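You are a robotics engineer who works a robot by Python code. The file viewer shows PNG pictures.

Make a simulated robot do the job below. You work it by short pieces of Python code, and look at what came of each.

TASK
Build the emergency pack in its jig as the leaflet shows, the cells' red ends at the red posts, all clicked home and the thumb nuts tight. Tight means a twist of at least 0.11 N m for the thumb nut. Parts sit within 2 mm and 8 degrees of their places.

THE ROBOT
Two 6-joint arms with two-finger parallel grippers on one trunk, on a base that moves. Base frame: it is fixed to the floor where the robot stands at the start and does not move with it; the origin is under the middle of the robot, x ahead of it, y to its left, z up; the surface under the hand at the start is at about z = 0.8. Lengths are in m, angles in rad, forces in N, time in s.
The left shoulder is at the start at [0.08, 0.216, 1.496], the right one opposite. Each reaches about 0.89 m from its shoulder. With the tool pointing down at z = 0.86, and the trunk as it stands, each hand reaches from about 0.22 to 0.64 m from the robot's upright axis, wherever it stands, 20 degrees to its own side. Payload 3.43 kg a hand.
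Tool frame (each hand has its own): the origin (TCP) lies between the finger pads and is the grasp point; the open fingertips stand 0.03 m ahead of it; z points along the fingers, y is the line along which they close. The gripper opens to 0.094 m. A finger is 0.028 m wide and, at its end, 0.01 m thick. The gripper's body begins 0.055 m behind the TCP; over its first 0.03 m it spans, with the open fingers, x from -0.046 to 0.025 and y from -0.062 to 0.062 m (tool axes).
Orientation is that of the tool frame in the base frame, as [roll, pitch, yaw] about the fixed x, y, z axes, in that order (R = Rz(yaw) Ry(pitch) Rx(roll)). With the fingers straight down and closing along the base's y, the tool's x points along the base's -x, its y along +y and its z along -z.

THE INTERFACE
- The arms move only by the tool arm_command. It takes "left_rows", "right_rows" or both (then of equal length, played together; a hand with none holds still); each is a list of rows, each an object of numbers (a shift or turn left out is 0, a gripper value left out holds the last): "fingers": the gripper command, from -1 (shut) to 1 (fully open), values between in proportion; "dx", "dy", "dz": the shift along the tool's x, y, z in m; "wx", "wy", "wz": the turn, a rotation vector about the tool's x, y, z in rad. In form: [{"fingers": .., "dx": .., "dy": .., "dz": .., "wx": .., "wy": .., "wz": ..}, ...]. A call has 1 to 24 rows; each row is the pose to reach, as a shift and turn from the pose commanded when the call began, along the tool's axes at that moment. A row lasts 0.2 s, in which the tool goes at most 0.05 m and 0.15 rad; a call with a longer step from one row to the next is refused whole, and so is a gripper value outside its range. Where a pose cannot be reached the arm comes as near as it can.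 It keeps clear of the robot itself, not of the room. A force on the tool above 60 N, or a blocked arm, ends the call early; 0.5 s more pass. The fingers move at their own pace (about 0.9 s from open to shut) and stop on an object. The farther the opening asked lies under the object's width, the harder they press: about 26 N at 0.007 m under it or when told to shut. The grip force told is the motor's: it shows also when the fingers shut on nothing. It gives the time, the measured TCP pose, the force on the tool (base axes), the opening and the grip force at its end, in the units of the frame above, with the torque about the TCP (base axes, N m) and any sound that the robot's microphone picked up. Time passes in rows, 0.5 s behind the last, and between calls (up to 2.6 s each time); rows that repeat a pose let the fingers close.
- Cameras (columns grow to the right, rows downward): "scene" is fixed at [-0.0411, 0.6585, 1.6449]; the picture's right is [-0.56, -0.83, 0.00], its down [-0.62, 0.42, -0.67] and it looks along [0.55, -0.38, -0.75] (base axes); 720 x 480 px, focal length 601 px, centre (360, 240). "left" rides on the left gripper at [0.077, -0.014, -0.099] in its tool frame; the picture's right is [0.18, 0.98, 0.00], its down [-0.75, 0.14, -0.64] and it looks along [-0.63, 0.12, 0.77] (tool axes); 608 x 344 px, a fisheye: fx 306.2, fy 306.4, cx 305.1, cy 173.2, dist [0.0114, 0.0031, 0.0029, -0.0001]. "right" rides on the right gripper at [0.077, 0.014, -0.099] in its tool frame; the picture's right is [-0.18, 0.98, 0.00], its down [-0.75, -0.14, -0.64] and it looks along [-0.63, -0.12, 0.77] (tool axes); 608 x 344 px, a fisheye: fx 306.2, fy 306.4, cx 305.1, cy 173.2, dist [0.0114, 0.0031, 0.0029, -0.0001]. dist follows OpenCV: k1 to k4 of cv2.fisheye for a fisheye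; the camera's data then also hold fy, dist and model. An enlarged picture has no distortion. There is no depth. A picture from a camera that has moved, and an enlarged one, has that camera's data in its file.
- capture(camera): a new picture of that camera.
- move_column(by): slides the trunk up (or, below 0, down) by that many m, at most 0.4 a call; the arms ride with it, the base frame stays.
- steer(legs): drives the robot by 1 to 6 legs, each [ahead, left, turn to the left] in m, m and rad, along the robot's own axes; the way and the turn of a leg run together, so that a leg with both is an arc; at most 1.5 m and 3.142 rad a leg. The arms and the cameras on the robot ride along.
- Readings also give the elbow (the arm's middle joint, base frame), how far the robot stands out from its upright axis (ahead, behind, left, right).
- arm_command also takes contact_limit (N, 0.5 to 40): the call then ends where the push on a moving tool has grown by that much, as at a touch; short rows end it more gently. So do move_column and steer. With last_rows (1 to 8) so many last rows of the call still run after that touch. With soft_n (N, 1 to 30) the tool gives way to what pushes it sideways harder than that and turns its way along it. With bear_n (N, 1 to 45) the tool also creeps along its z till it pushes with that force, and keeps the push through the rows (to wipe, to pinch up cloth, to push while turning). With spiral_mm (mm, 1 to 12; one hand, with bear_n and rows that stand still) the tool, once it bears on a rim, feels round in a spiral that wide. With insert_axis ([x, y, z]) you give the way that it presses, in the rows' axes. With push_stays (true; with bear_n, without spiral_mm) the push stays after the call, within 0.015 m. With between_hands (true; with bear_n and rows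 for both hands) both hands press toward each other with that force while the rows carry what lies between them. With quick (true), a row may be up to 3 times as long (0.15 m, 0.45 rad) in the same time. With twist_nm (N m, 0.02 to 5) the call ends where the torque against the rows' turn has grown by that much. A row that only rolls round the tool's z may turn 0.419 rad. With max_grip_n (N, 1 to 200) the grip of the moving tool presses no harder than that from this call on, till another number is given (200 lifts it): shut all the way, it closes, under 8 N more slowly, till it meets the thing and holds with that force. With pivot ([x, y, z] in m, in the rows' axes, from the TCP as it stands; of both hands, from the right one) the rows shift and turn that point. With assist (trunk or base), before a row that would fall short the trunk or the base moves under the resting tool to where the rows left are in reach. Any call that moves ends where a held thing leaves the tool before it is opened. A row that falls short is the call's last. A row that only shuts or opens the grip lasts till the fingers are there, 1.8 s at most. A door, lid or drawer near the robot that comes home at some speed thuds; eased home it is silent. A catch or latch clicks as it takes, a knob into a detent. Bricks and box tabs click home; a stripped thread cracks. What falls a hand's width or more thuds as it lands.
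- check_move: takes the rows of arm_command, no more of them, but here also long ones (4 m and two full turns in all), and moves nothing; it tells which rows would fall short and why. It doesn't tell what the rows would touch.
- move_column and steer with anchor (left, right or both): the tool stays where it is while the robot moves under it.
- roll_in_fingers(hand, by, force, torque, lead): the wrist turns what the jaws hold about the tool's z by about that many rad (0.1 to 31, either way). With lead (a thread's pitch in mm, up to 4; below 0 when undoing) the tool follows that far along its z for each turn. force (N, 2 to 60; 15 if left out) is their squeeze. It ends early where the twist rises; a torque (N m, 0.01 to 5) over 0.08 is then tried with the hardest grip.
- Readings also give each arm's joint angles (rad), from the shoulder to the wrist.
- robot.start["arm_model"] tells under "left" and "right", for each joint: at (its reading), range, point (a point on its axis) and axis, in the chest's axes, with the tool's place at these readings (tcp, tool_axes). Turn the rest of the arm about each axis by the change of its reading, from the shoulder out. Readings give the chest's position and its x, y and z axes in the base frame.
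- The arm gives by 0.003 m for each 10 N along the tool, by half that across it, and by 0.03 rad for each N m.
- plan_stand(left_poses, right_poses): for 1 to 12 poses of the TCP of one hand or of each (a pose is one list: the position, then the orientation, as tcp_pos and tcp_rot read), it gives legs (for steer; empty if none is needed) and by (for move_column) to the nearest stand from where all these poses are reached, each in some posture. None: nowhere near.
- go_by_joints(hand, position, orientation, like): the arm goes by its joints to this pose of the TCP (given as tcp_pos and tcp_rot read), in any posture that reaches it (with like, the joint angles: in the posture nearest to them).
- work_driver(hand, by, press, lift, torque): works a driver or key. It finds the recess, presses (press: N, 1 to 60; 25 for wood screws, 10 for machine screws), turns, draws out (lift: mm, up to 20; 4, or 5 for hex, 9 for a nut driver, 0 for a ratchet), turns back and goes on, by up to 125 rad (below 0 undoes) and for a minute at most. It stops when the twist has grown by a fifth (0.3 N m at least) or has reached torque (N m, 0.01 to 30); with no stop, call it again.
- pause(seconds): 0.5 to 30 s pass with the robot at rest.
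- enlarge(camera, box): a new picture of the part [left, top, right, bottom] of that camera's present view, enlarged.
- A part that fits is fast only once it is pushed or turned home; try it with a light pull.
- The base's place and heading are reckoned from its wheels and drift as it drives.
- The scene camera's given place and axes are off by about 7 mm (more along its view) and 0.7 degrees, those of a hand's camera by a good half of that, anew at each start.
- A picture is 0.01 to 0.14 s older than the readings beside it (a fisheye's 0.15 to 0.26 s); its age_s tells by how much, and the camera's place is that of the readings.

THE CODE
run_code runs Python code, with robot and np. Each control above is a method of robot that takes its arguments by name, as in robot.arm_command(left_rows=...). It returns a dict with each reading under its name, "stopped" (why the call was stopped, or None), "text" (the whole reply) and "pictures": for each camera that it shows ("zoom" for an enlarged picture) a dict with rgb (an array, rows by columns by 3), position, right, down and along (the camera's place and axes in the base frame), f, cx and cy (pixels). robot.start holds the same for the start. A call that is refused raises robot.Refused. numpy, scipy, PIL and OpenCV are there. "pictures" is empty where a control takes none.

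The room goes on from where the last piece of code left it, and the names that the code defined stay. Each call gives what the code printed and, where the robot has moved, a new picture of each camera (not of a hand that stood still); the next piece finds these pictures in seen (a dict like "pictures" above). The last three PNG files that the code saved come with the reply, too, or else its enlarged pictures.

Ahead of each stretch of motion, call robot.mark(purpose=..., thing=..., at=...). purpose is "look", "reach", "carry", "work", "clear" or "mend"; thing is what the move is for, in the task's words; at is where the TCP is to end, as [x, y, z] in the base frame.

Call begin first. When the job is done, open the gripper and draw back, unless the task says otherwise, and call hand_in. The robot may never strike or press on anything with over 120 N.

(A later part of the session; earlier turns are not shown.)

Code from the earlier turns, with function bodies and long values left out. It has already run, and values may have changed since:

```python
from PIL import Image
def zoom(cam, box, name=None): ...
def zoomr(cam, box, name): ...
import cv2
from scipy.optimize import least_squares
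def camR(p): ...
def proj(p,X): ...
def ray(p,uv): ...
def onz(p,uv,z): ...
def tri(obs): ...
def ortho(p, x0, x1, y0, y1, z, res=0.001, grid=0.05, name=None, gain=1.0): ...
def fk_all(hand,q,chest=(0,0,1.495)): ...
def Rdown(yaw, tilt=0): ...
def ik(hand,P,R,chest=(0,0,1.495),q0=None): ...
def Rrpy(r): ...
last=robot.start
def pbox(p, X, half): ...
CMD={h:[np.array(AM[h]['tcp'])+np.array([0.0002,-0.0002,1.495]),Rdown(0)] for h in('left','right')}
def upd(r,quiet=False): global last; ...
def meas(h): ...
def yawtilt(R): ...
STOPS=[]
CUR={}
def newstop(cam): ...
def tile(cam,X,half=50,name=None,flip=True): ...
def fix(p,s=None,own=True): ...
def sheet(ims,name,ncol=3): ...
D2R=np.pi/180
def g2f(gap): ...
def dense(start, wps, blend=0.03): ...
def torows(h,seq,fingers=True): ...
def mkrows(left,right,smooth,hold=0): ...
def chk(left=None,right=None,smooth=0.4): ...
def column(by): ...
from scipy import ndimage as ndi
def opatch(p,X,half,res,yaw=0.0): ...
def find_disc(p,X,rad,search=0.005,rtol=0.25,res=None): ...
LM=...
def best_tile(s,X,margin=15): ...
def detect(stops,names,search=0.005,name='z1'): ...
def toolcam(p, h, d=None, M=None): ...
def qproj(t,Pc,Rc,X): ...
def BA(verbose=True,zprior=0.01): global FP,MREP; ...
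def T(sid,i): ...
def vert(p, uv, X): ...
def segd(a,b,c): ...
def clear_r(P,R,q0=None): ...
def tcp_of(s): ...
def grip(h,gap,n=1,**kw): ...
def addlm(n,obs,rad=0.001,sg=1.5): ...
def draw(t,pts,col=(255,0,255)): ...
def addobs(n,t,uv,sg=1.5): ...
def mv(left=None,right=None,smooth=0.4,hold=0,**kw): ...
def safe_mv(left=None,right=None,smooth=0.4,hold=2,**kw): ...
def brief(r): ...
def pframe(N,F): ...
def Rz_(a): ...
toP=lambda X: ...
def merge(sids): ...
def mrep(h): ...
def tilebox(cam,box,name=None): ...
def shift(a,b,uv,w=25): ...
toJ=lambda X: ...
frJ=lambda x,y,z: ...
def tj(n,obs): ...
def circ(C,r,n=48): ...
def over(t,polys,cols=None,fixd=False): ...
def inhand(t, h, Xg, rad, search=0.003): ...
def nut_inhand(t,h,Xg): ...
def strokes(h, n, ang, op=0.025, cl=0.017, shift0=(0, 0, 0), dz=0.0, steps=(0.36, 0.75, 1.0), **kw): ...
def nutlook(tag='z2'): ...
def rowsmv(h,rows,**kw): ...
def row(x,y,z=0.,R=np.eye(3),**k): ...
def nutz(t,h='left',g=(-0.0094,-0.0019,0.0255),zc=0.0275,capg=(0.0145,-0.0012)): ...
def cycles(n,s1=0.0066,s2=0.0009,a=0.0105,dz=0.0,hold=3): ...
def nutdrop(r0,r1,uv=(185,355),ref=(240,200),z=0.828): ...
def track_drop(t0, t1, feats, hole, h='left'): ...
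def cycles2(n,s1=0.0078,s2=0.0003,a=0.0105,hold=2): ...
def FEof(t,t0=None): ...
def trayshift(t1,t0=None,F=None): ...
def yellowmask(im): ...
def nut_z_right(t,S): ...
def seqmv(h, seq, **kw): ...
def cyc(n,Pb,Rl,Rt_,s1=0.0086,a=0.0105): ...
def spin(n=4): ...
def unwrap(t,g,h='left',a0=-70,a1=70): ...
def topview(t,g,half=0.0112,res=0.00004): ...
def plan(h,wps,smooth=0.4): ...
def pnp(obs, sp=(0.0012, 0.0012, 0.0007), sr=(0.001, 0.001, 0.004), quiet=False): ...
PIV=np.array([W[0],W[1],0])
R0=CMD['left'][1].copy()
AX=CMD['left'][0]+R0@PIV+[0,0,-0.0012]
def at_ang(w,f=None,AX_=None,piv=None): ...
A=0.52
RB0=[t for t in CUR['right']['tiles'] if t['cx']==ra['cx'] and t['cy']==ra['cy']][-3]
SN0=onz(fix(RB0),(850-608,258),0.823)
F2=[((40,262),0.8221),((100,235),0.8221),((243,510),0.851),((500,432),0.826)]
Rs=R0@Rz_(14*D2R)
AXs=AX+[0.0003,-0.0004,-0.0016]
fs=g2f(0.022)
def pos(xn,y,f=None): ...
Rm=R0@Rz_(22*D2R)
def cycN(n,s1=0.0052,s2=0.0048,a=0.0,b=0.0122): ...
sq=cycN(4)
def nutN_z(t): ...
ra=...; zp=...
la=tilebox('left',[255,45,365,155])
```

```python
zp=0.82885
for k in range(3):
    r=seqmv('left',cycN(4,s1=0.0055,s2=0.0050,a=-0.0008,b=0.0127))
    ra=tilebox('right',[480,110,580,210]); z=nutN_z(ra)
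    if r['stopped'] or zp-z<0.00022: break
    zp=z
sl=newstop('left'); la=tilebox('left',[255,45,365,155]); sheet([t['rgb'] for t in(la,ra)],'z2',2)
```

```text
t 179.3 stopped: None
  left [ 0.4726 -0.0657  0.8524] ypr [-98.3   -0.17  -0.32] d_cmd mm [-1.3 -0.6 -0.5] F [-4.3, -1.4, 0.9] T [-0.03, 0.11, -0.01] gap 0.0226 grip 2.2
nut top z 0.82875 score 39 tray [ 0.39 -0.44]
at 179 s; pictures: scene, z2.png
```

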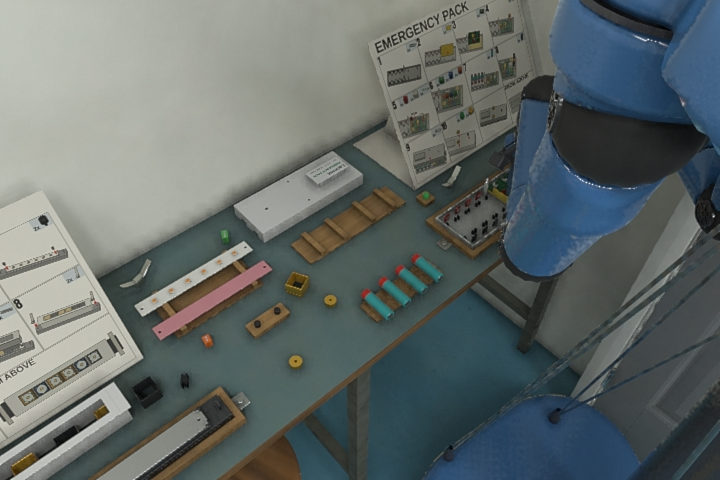

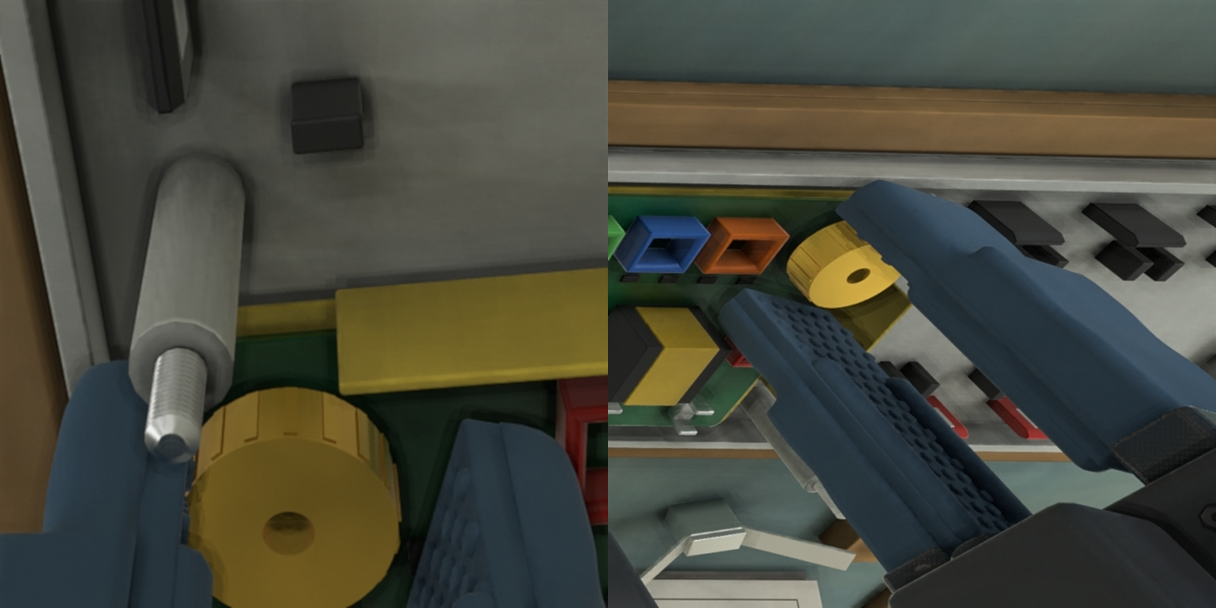

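```python
AX2=AXs+[0.0001,0,0.0003]; PIV=np.array([0.004,0,0]); fo=g2f(0.0245)
sq=[at_ang(14*D2R,fo,AX2),at_ang(7*D2R,fo,AX2),at_ang(0,fo,AX2),at_ang(0,fo,AX2),at_ang(0,-1.0,AX2)]
r=seqmv('left',sq)
sl=newstop('left'); la=tilebox('left',[255,45,365,155]); u0=unwrap(la,(0.004,0,0.0262))
y0=yawtilt(meas('left')[1])[0]
r=seqmv('left',[at_ang(A*k/8,None,AX2) for k in range(1,9)],twist_nm=0.13); print('turned deg',y0-yawtilt(meas('left')[1])[0])
sl=newstop('left'); la=tilebox('left',[255,45,365,155]); ra=tilebox('right',[480,110,580,210]); z=nutN_z(ra); sheet([t['rgb'] for t in(la,ra)],'z2',2)
```

```text
t 181.2 stopped: None
  left [ 0.4707 -0.0706  0.853 ] ypr [-84.26   0.06  -0.32] d_cmd mm [ 1.3 -1.5 -0.2] F [2.6, -0.3, 1.2] T [-0.01, 0.04, 0.03] gap 0.019 grip 25.7
   mean force, tool axes [-0.81  0.1  -0.23]
[ 5.5264  0.0922 26.5316]
t 183.1 stopped: None
  left [ 0.4661 -0.0694  0.8536] ypr [-113.77    0.     -0.15] d_cmd mm [-1.2 -0.6  0.4] F [0.4, -4.3, 0.7] T [-0.08, 0.08, 0.05] gap 0.019 grip 25.8
turned deg 29.507326449237368
nut top z 0.82875 score 34 tray [-0.86  0.74]
at 183 s; pictures: scene, left, z2.png
```

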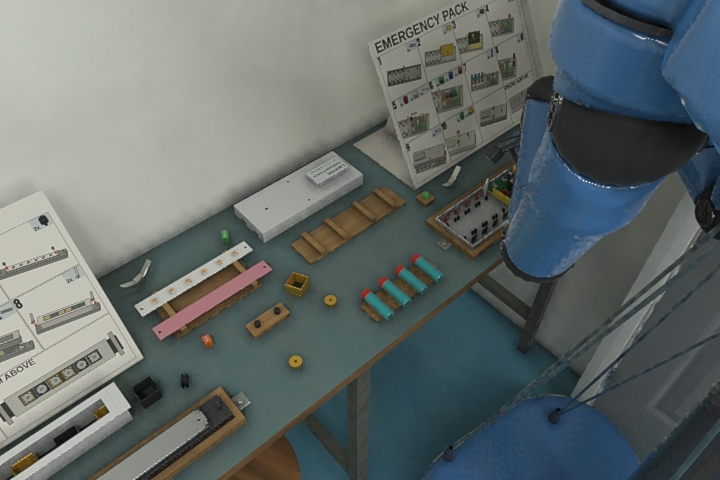

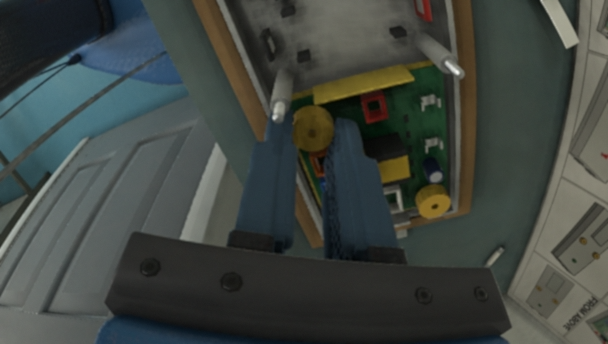

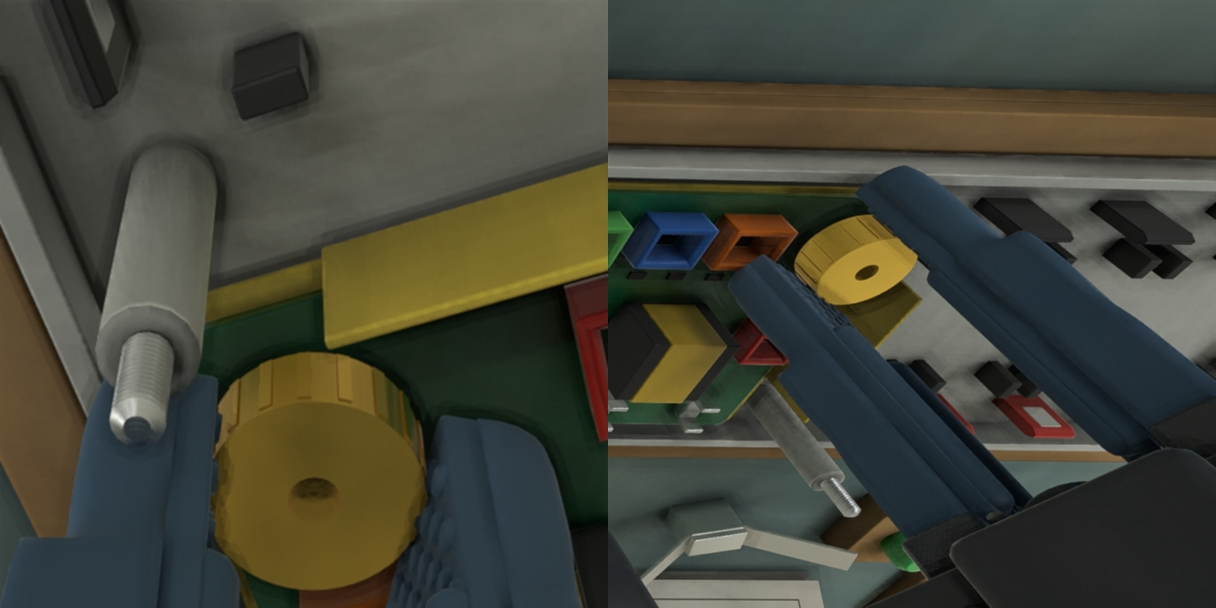

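```python
Rm=R0@Rz_(22*D2R)
sq=[(CMD['left'][0],CMD['left'][1],fs),(AXs-Rm@np.array([0.003,0,0]),Rm,fs),pos(0.0,0,fs)]+cycN(3,s1=0.0055,s2=0.0050,a=-0.002,b=0.0113)
r=seqmv('left',sq); ra=tilebox('right',[480,110,580,210]); z=nutN_z(ra)
r=seqmv('left',cycN(4,s1=0.0055,s2=0.0050,a=-0.002,b=0.0113)); ra=tilebox('right',[480,110,580,210]); z=nutN_z(ra)
sl=newstop('left'); la=tilebox('left',[255,45,365,155]); sheet([t['rgb'] for t in(la,ra)],'z2',2)
```

```text
t 187.8 stopped: None
  left [ 0.4729 -0.0638  0.8529] ypr [-98.35  -0.17  -0.26] d_cmd mm [-1.2  0.1  0. ] F [-4.8, -2.7, 0.6] T [-0.05, 0.1, -0.01] gap 0.0224 grip 1.7
nut top z 0.82865 score 38 tray [0.47 0.2 ]
t 193.1 stopped: None
  left [ 0.4728 -0.0635  0.8524] ypr [-98.35  -0.17  -0.15] d_cmd mm [-1.3  0.4 -0.5] F [-2.6, -0.9, -0.7] T [-0.01, 0.07, 0.01] gap 0.0223 grip 2.1
nut top z 0.82870 score 37 tray [0.23 0.66]
at 193 s; pictures: scene, left, z2.png
```

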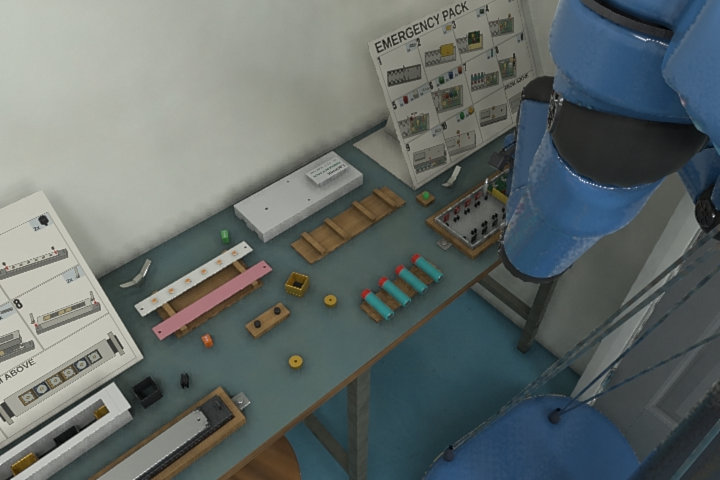

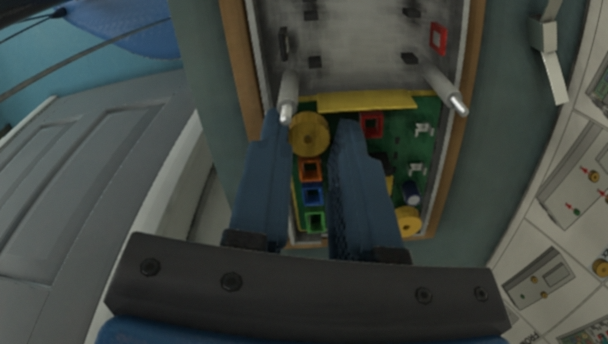

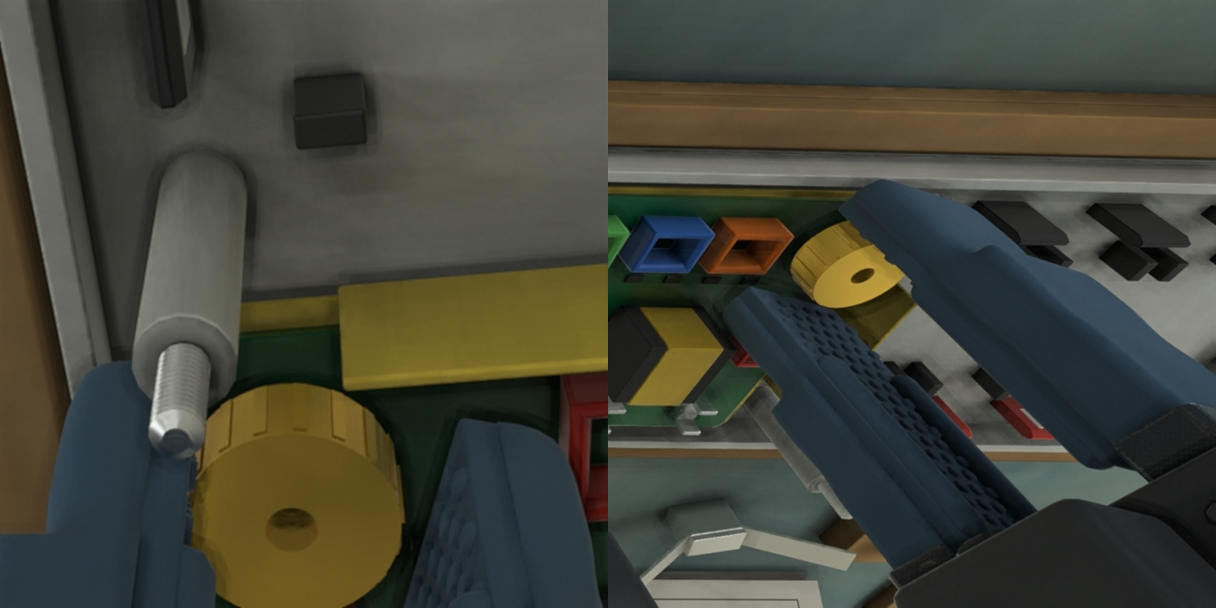

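```python
AX3=AX2+Rs@np.array([0.0011,0,0])+np.array([0.0002,0,0])
def tstroke(w_from):
    n=max(1,int(np.ceil(w_from/0.14)))
    sq=[(CMD['left'][0],CMD['left'][1],fo)]+[at_ang(w_from*(1-k/n),fo,AX3) for k in range(1,n+1)]+[at_ang(0,fo,AX3),at_ang(0,-1.0,AX3)]
    r=seqmv('left',sq)
    y0=yawtilt(meas('left')[1])[0]; t0=last['t']
    r=seqmv('left',[at_ang(A*k/8,None,AX3) for k in range(1,9)],twist_nm=0.15); w=y0-yawtilt(meas('left')[1])[0]
    print('turned deg',round(w,1),'in',round(last['t']-t0,1),'s'); return r,w*D2R
w=14*D2R
for k in range(3):
    r,w=tstroke(w)
    if r['stopped']: break
sl=newstop('left'); la=tilebox('left',[255,45,365,155]); ra=tilebox('right',[480,110,580,210]); z=nutN_z(ra); sheet([t['rgb'] for t in(la,ra)],'z2',2)
```

```text
t 194.9 stopped: None
  left [ 0.4694 -0.0679  0.8524] ypr [-84.14  -0.17  -0.26] d_cmd mm [-0.3  0.1 -0.8] F [2.4, 1.2, 0.6] T [-0.01, 0.0, 0.0] gap 0.019 grip 25.8
   mean force, tool axes [ 0.14  0.99 -0.18]
t 196.6 stopped: stopped in row 5 (left hand): the torque grew by the amount asked; the commanded pose is now the measured one
  left [ 0.469  -0.0682  0.8525] ypr [-97.21  -0.06  -0.15] d_cmd mm [0. 0. 0.] F [-1.0, 0.5, 0.1] T [-0.02, -0.07, 0.04] gap 0.019 grip 26.5
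turned deg 13.1 in 1.7 s
nut top z 0.82870 score 42 tray [-0.74 -0.42]
at 197 s; pictures: scene, left, z2.png
```

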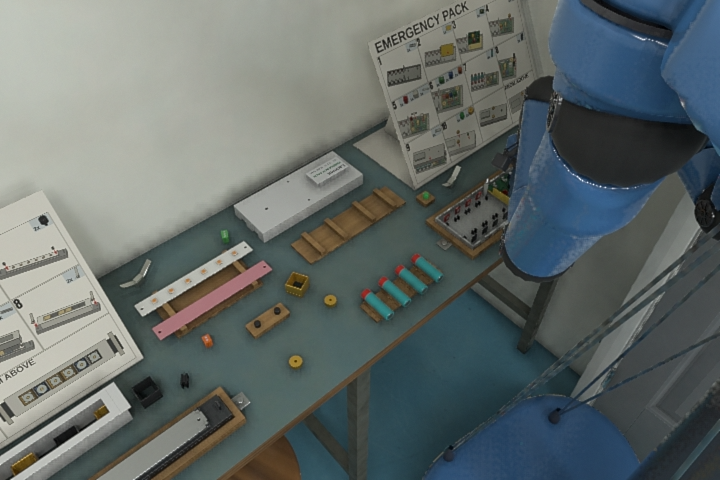

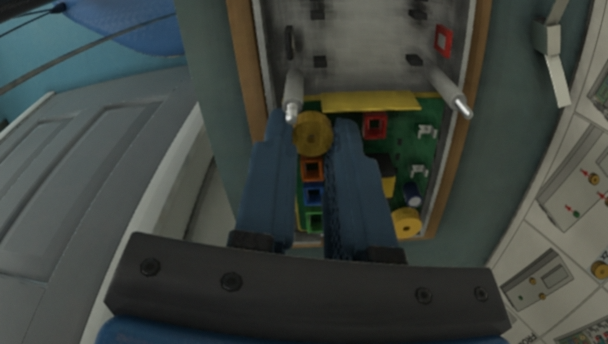

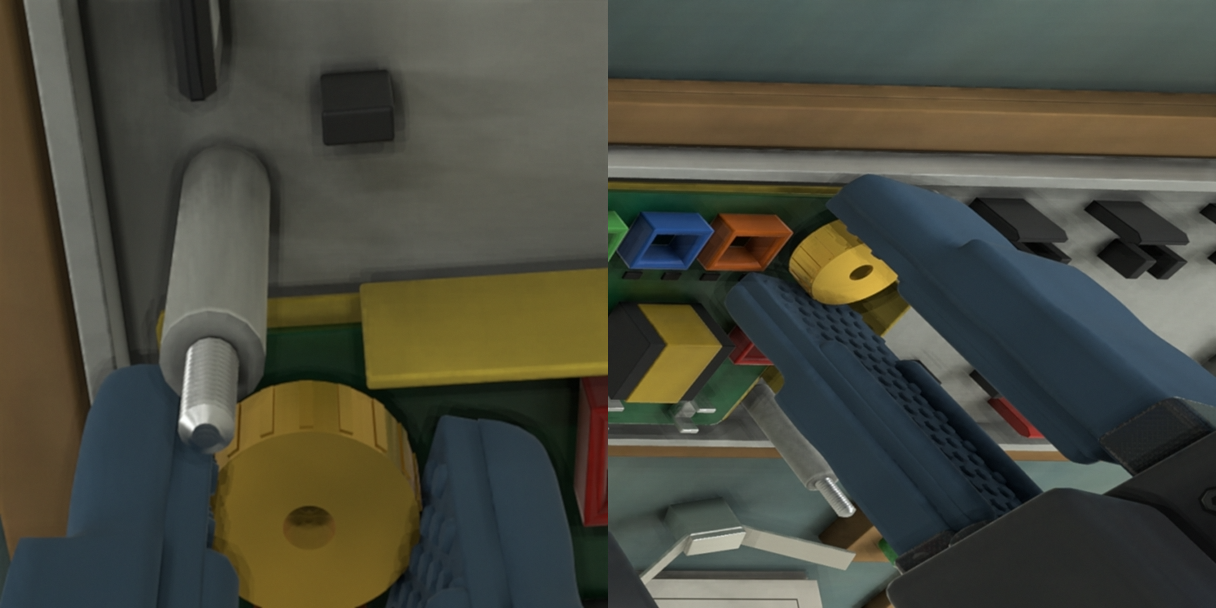

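```python
u0=unwrap(la,(0.0035,0,0.0255))
y0=yawtilt(meas('left')[1])[0]; t0=last['t']
Rc=CMD['left'][1].copy(); pv=np.array([0.0035,0,0]); AXc=CMD['left'][0]+Rc@pv
sq=[(AXc-Rc@Rz_(w)@pv,Rc@Rz_(w),None) for w in np.arange(1,15)*0.02]
r=seqmv('left',sq,twist_nm=0.15); print('turned deg',y0-yawtilt(meas('left')[1])[0],last['t']-t0)
sl=newstop('left'); la=tilebox('left',[255,45,365,155]); sheet([u0,unwrap(la,(0.0035,0,0.0255))],'z1',1)
```

```text
[-2.0652  1.2006 33.4392]
t 197.4 stopped: stopped in row 3 (left hand): the torque grew by the amount asked; the commanded pose is now the measured one
  left [ 0.4689 -0.068   0.8525] ypr [-97.61  -0.11  -0.03] d_cmd mm [0. 0. 0.] F [-1.1, 1.1, 1.4] T [-0.03, -0.05, 0.05] gap 0.0193 grip 25.8
turned deg 0.40107045659161145 0.8000000000000114
[-2.1411  1.1784 33.3682]
at 197 s; pictures: scene, z1.png
```

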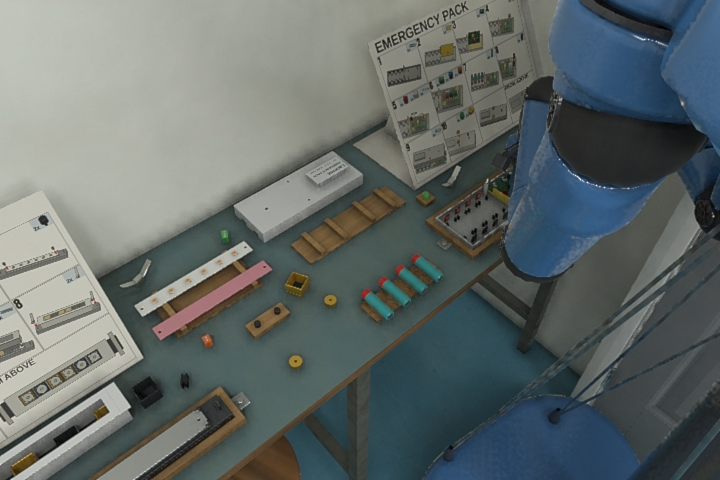

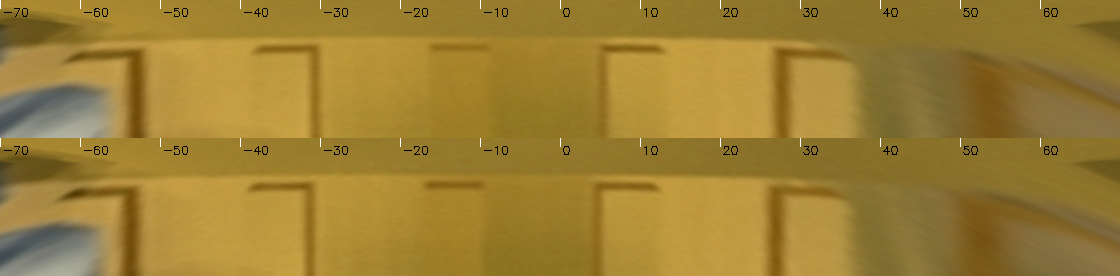

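```python
ts=[STOPS[4]['tiles'][2],STOPS[10]['tiles'][1],STOPS[1]['tiles'][2]]
def crop(t,X,half=60,sc=4):
    p=fix(t); u,v=proj(p,X); q=dict(t); x0,y0=int(u-half),int(v-half)
    im=cv2.getRectSubPix(t['rgb'],(2*half,2*half),(x0+half-0.5,y0+half-0.5)); q['rgb']=cv2.resize(im,None,fx=sc,fy=sc,interpolation=cv2.INTER_CUBIC)
    q['f']=t['f']*sc; q['cx']=(t['cx']-x0+0.5)*sc-0.5; q['cy']=(t['cy']-y0+0.5)*sc-0.5; return q
def bright(t,g=1.6): return np.clip(255*(t['rgb']/255.)**(1/g),0,255).astype(np.uint8)
Xr=np.array([0.53,-0.257,0.812]); Xw=np.array([0.532,-0.312,0.812]); Xf=np.array([0.622,-0.248,0.803]); Xg=np.array([0.612,-0.305,0.808])
C1=[crop(t,X,75) for X in(Xr,Xw) for t in ts]
sheet([bright(c) for c in C1],'z1',3)
```

```text
at 197 s; pictures: z1.png
```

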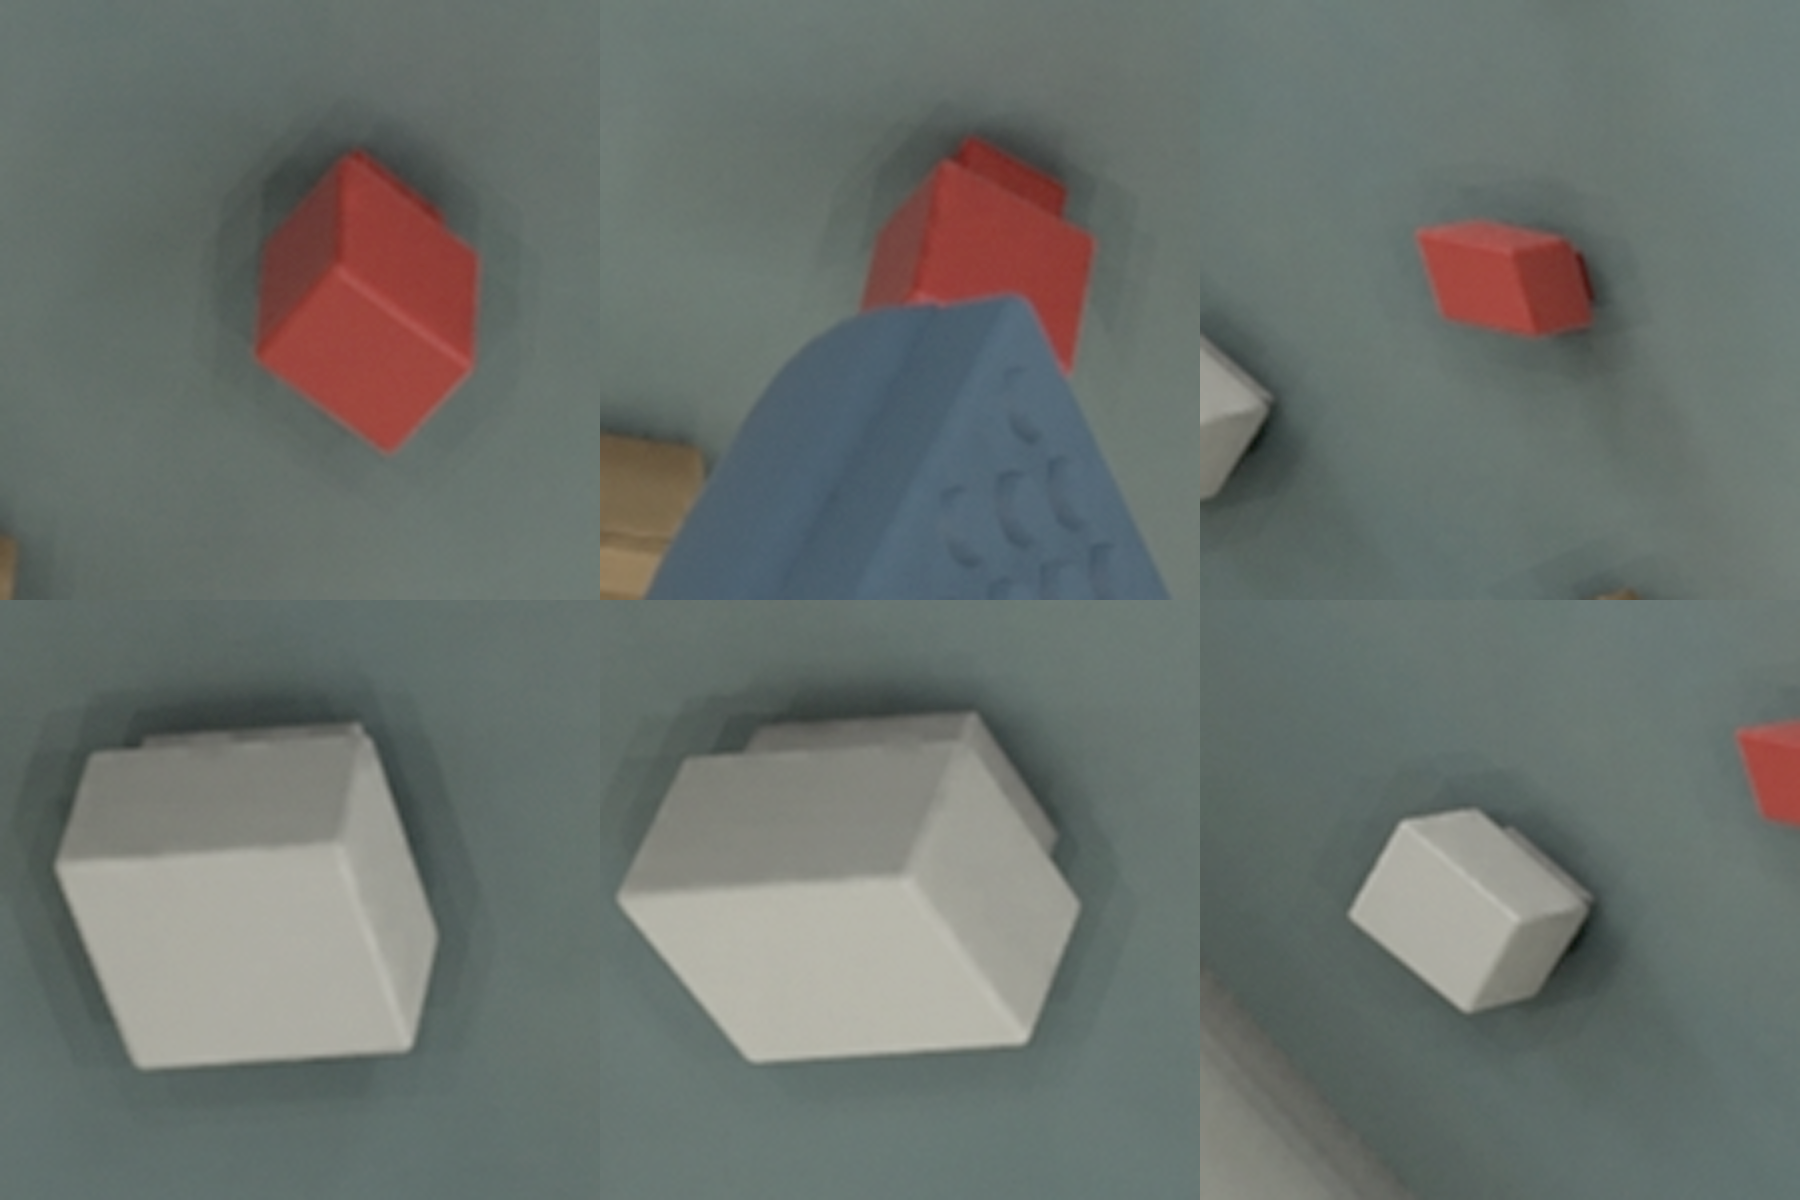

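```python
def boxv(q,sx,sy,lv):
    a,b=(q['a'],q['b']) if lv<2 else (q['a2'],q['b2']); z=[q['zt'],q['zb'],q['z0'],q['zb']][lv]
    return np.array([q['x'],q['y'],0])+Rz_(q['yaw'])@np.array([sx*a,sy*b,z])
def fitbox(q0,obs,free,prior={},quiet=False):
    def mk(x): q=dict(q0); q.update(zip(free,x)); return q
    def res(x):
        q=mk(x); return np.r_[np.concatenate([(proj(p,boxv(q,*l))-uv)/p['f']*1500 for p,l,uv in obs]),[(q[k]-v[0])/v[1] for k,v in prior.items()]]
    s=least_squares(res,[q0[k] for k in free],x_scale=1e-3,loss='soft_l1'); q=mk(s.x)
    if not quiet: print({k:round(float(v*(1/D2R if k=='yaw' else 1000)),2) for k,v in q.items()},'rms',np.sqrt(np.mean(s.fun**2)).round(2),'max',np.abs(s.fun).max().round(1))
    return q
c=[fix(x) for x in C1]
ALL=['x','y','yaw','a','b','zt','zb','a2','b2','z0']
q0=dict(x=0.53,y=-0.257,yaw=-0.3,a=0.005,b=0.006,zt=0.818,zb=0.806,a2=0.003,b2=0.004,z0=0.80)
t6=[s for s in STOPS if s['cam']=='left' and abs(s['t']-43.4)<0.1][0]['tiles'][-1]
RED=fitbox(q0,[(c[0],(-1,-1,0),(338,268)),(c[0],(1,-1,0),(255,355)),(c[0],(1,1,0),(390,455)),(c[0],(-1,1,0),(473,368)),(c[0],(-1,-1,1),(350,155)),(c[0],(1,-1,1),(263,243)),(c[0],(-1,1,1),(479,257)),(c[0],(-1,-1,2),(359,148)),(c[0],(-1,1,2),(443,215)),
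 (c[1],(-1,-1,0),(317,295)),(c[1],(-1,1,0),(472,375)),(c[1],(-1,-1,1),(345,160)),(c[1],(-1,1,1),(496,240)),(c[1],(1,-1,1),(280,230)),(c[1],(-1,-1,2),(370,136)),(c[1],(-1,1,2),(467,188)),
 (fix(t6),(-1,1,0),(1548-1216,895-608)),(fix(t6),(-1,-1,0),(1481-1216,917-608)),(fix(t6),(1,-1,0),(1526-1216,962-608)),(fix(t6),(1,1,0),(1591-1216,939-608)),(fix(t6),(1,1,1),(1616-1216,875-608)),(fix(t6),(-1,1,2),(1582-1216,818-608))],ALL)
q0=dict(x=0.532,y=-0.312,yaw=0.6,a=0.0075,b=0.0095,zt=0.82,zb=0.806,a2=0.005,b2=0.007,z0=0.80)
WHI=fitbox(q0,[(c[3],(-1,-1,0),(55,263)),(c[3],(-1,1,0),(338,243)),(c[3],(1,1,0),(412,450)),(c[3],(1,-1,0),(137,469)),(c[3],(-1,-1,1),(92,152)),(c[3],(-1,1,1),(370,135)),(c[3],(1,1,1),(438,337)),(c[3],(-1,-1,2),(143,137)),(c[3],(-1,1,2),(359,122)),
 (c[4],(-1,-1,0),(16,297)),(c[4],(-1,1,0),(308,277)),(c[4],(1,1,0),(428,443)),(c[4],(1,-1,0),(152,463)),(c[4],(-1,-1,1),(87,158)),(c[4],(-1,1,1),(368,142)),(c[4],(1,1,1),(481,305)),(c[4],(-1,-1,2),(160,125)),(c[4],(-1,1,2),(376,111)),(c[4],(1,1,2),(460,237)),
 (c[5],(-1,-1,0),(203,222)),(c[5],(-1,1,0),(319,317)),(c[5],(1,1,0),(268,413)),(c[5],(1,-1,0),(148,316))],ALL,prior={'z0':(RED['z0'],0.0003)})
Xb=np.array([0.471,-0.226,0.812])
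tb=STOPS[12]['tiles'][2]; t3=[s for s in STOPS if s['cam']=='left' and abs(s['t']-43.4)<0.1][0]['tiles'][5]
tf=tile('right',Xf,50)
C2=[crop(ts[0],Xb,75),crop(tb,Xb,100,3),crop(t3,Xb,100,3),crop(ts[0],Xf,75),crop(tf,Xf,100,3),crop(ts[2],Xf,50,6)]
sheet([bright(x) for x in C2],'z1',3)
```

```text
{'x': 528.47, 'y': -252.45, 'yaw': -21.53, 'a': 4.93, 'b': 5.98, 'zt': 818.23, 'zb': 804.92, 'a2': 3.04, 'b2': 3.9, 'z0': 799.51} rms 0.82 max 2.9
{'x': 534.15, 'y': -315.27, 'yaw': 25.76, 'a': 7.53, 'b': 9.5, 'zt': 817.45, 'zb': 803.91, 'a2': 5.69, 'b2': 7.54, 'z0': 798.75} rms 27.25 max 103.5
at 197 s; pictures: z1.png
```

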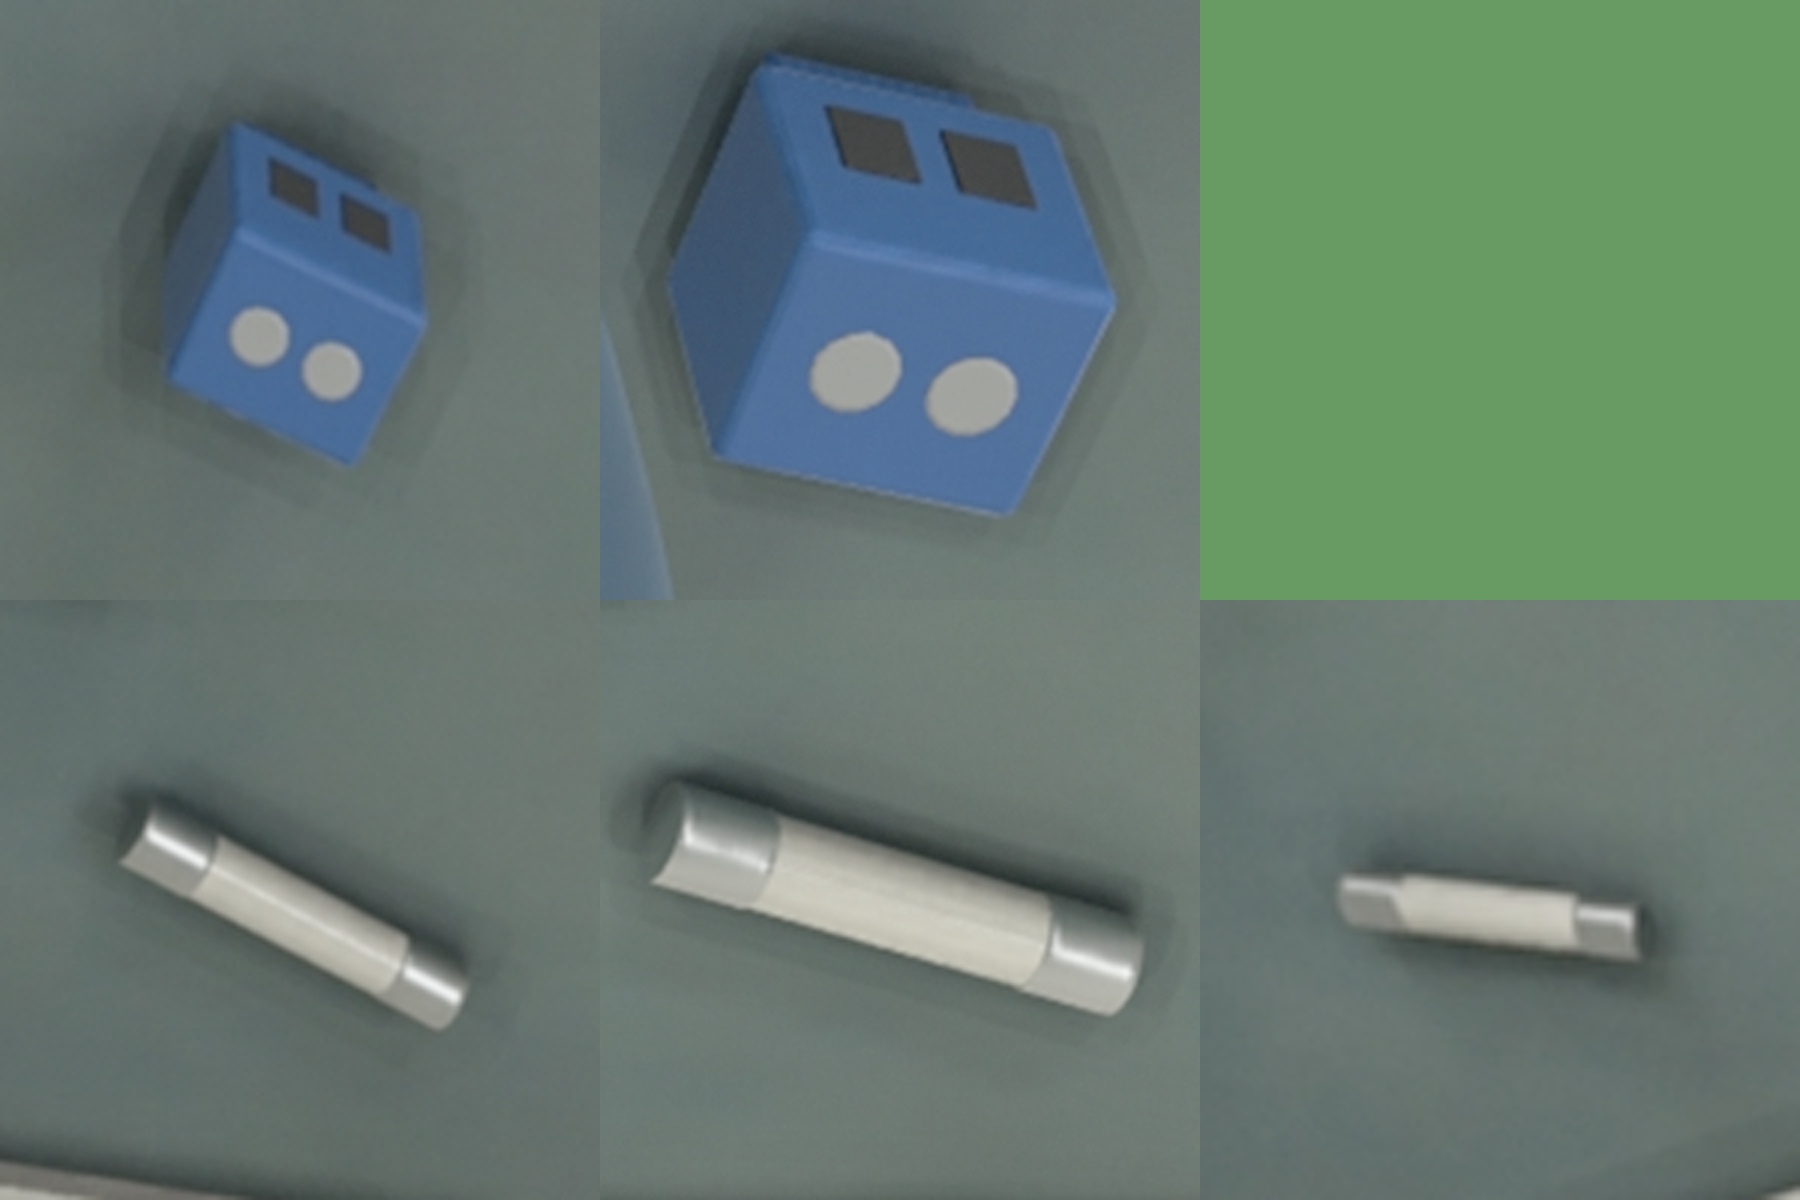

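```python
ZT=0.7996
WHI=fitbox(WHI,[(c[3],(-1,-1,0),(55,263)),(c[3],(-1,1,0),(338,243)),(c[3],(1,1,0),(412,450)),(c[3],(1,-1,0),(137,469)),(c[3],(-1,-1,1),(92,152)),(c[3],(-1,1,1),(370,135)),(c[3],(1,1,1),(438,337)),(c[3],(-1,-1,2),(143,137)),(c[3],(-1,1,2),(359,122)),
 (c[4],(-1,-1,0),(16,297)),(c[4],(-1,1,0),(308,277)),(c[4],(1,1,0),(428,443)),(c[4],(1,-1,0),(152,463)),(c[4],(-1,-1,1),(87,158)),(c[4],(-1,1,1),(368,142)),(c[4],(1,1,1),(481,305)),(c[4],(-1,-1,2),(160,125)),(c[4],(-1,1,2),(376,111)),(c[4],(1,1,2),(460,237))],ALL,prior={'z0':(ZT,0.0001)})
e=[fix(x) for x in C2]
q0=dict(x=0.471,y=-0.226,yaw=0,a=0.006,b=0.007,zt=0.819,zb=0.805,a2=0.003,b2=0.005,z0=ZT)
BLU=fitbox(q0,[(e[0],(-1,-1,0),(238,232)),(e[0],(-1,1,0),(428,320)),(e[0],(1,1,0),(353,468)),(e[0],(1,-1,0),(166,381)),(e[0],(-1,-1,1),(231,124)),(e[0],(-1,1,1),(416,211)),(e[0],(1,-1,1),(163,272)),
 (e[1],(-1,-1,0),(212,235)),(e[1],(-1,1,0),(518,297)),(e[1],(1,1,0),(412,519)),(e[1],(1,-1,0),(112,457)),(e[1],(-1,-1,1),(160,64)),(e[1],(-1,1,1),(452,126)),(e[1],(1,-1,1),(66,280)),(e[1],(-1,-1,2),(170,52)),(e[1],(-1,1,2),(371,94))],ALL,prior={'z0':(ZT,0.0001),'zt':(LM['blu1'][0][2]-0.0002,0.0001)})
print(LM['blu1'][0],LM['blu2'][0])
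for p,ends in((e[3],[(135,228),(457,402)]),(e[4],[(68,232),(528,365)])):
    Q=np.array([onz(p,u,ZT+0.003) for u in ends]); print(Q,Q.mean(0),np.linalg.norm(Q[1]-Q[0]),np.degrees(np.arctan2(*(Q[1]-Q[0])[[1,0]])))
p=e[4]; print('dia',np.linalg.norm(np.cross(ray(p,(300,249)),ray(p,(275,343))))*np.linalg.norm(Q.mean(0)-p['position']))
FUSE=Q.mean(0); FUSEYAW=np.arctan2(*(Q[1]-Q[0])[[1,0]])
```

```text
{'x': 533.65, 'y': -315.14, 'yaw': 26.14, 'a': 7.59, 'b': 9.54, 'zt': 817.94, 'zb': 804.46, 'a2': 5.71, 'b2': 7.59, 'z0': 799.41} rms 0.91 max 2.8
{'x': 470.8, 'y': -226.74, 'yaw': -3.8, 'a': 5.55, 'b': 6.79, 'zt': 818.46, 'zb': 804.81, 'a2': 3.51, 'b2': 4.72, 'z0': 799.6} rms 0.5 max 1.1
[ 0.4706 -0.2293  0.8187] [ 0.471  -0.2241  0.8186]
[[ 0.6188 -0.2635  0.8026]
 [ 0.6289 -0.2324  0.8026]] [ 0.6238 -0.248   0.8026] 0.032680560831342735 71.92807312545517
[[ 0.6176 -0.2632  0.8026]
 [ 0.627  -0.2326  0.8026]] [ 0.6223 -0.2479  0.8026] 0.03201870674426125 72.93558370975242
dia 0.005984623065905963
at 197 s; pictures: none, as the robot has not moved
```

```python
Xo=np.array([0.528,0.56,0.812]); Xn=np.array([0.712,0.448,0.812]); Xl=np.array([0.485,0.62,0.808])
def views(X,cams=('left',),margin=25,minf=650):
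    out=[]
    for s in STOPS:
        if s['cam'] in cams and s['tiles'] and s['id'] not in(6,7):
            t=best_tile(s,X,margin)
            if t is not None and t['f']>minf: out.append((t['f']/np.linalg.norm(t['position']-X),s['id'],t))
    return out
def crops(X,size=0.02,cams=('left',)):
    o=[]
    for k,sid,t in views(X,cams):
        half=int(size*k); q=crop(t,X,half,max(1,round(200/half))); o.append(q); print(sid,round(k),end='; ')
    print(); return o
CO=crops(Xo); CG=crops(Xn); CL=crops(Xl)
sheet([bright(x) for x in CO],'z1',4); sheet([bright(x) for x in CG],'z2',4); sheet([bright(x,2) for x in CL],'z3',4)
```

```text
0 2335; 9 3247; 
0 1880; 3 4498; 9 6481; 15 1161; 19 2238; 

Traceback (most recent call last):
  File "code100", line 16, in <module>
    sheet([bright(x) for x in CO],'z1',4); sheet([bright(x) for x in CG],'z2',4); sheet([bright(x,2) for x in CL],'z3',4)
                                                                                  ~~~~~^^^^^^^^^^^^^^^^^^^^^^^^^^^^^^^^^^
  File "code15", line 42, in sheet
    hh=max(i.shape[0] for i in ims); ww=max(i.shape[1] for i in ims)
ValueError: max() iterable argument is empty
at 197 s; pictures: z1.png
```

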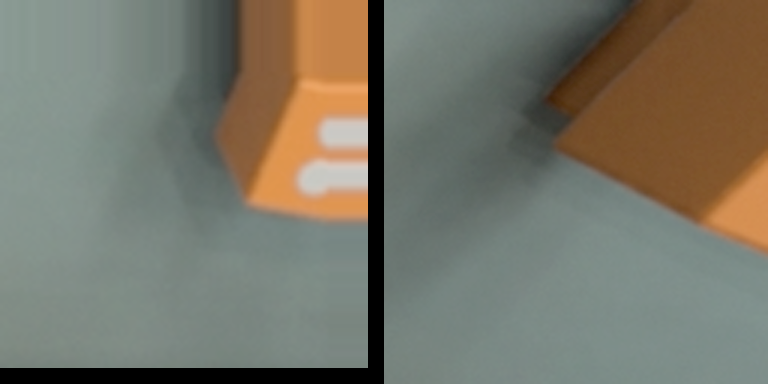

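```python
newstop('scene')
so=tilebox('scene',[150,315,240,395]); sg=tilebox('scene',[185,210,275,270])
def cropuv(t,uv,half,sc):
    return crop(t,fix(t)['position']+ray(fix(t),uv)*0.3,half,sc)
CO=[cropuv(STOPS[0]['tiles'][3],(111,394),50,6),cropuv(STOPS[3]['tiles'][3],(407,250),60,5),cropuv(STOPS[0]['tiles'][3],(241,336),50,6)]
sheet([bright(x) for x in CO]+[bright(so)[:480,:600]]+[bright(crop(t,Xn,100,3)) for k,s,t in views(Xn) if s in(3,9)],'z1',3)
Image.fromarray(sg['rgb']).save('z2.png'); Image.fromarray(bright(so)).save('z3.png')
```

```text
at 197 s; pictures: z1.png, z2.png, z3.png
```

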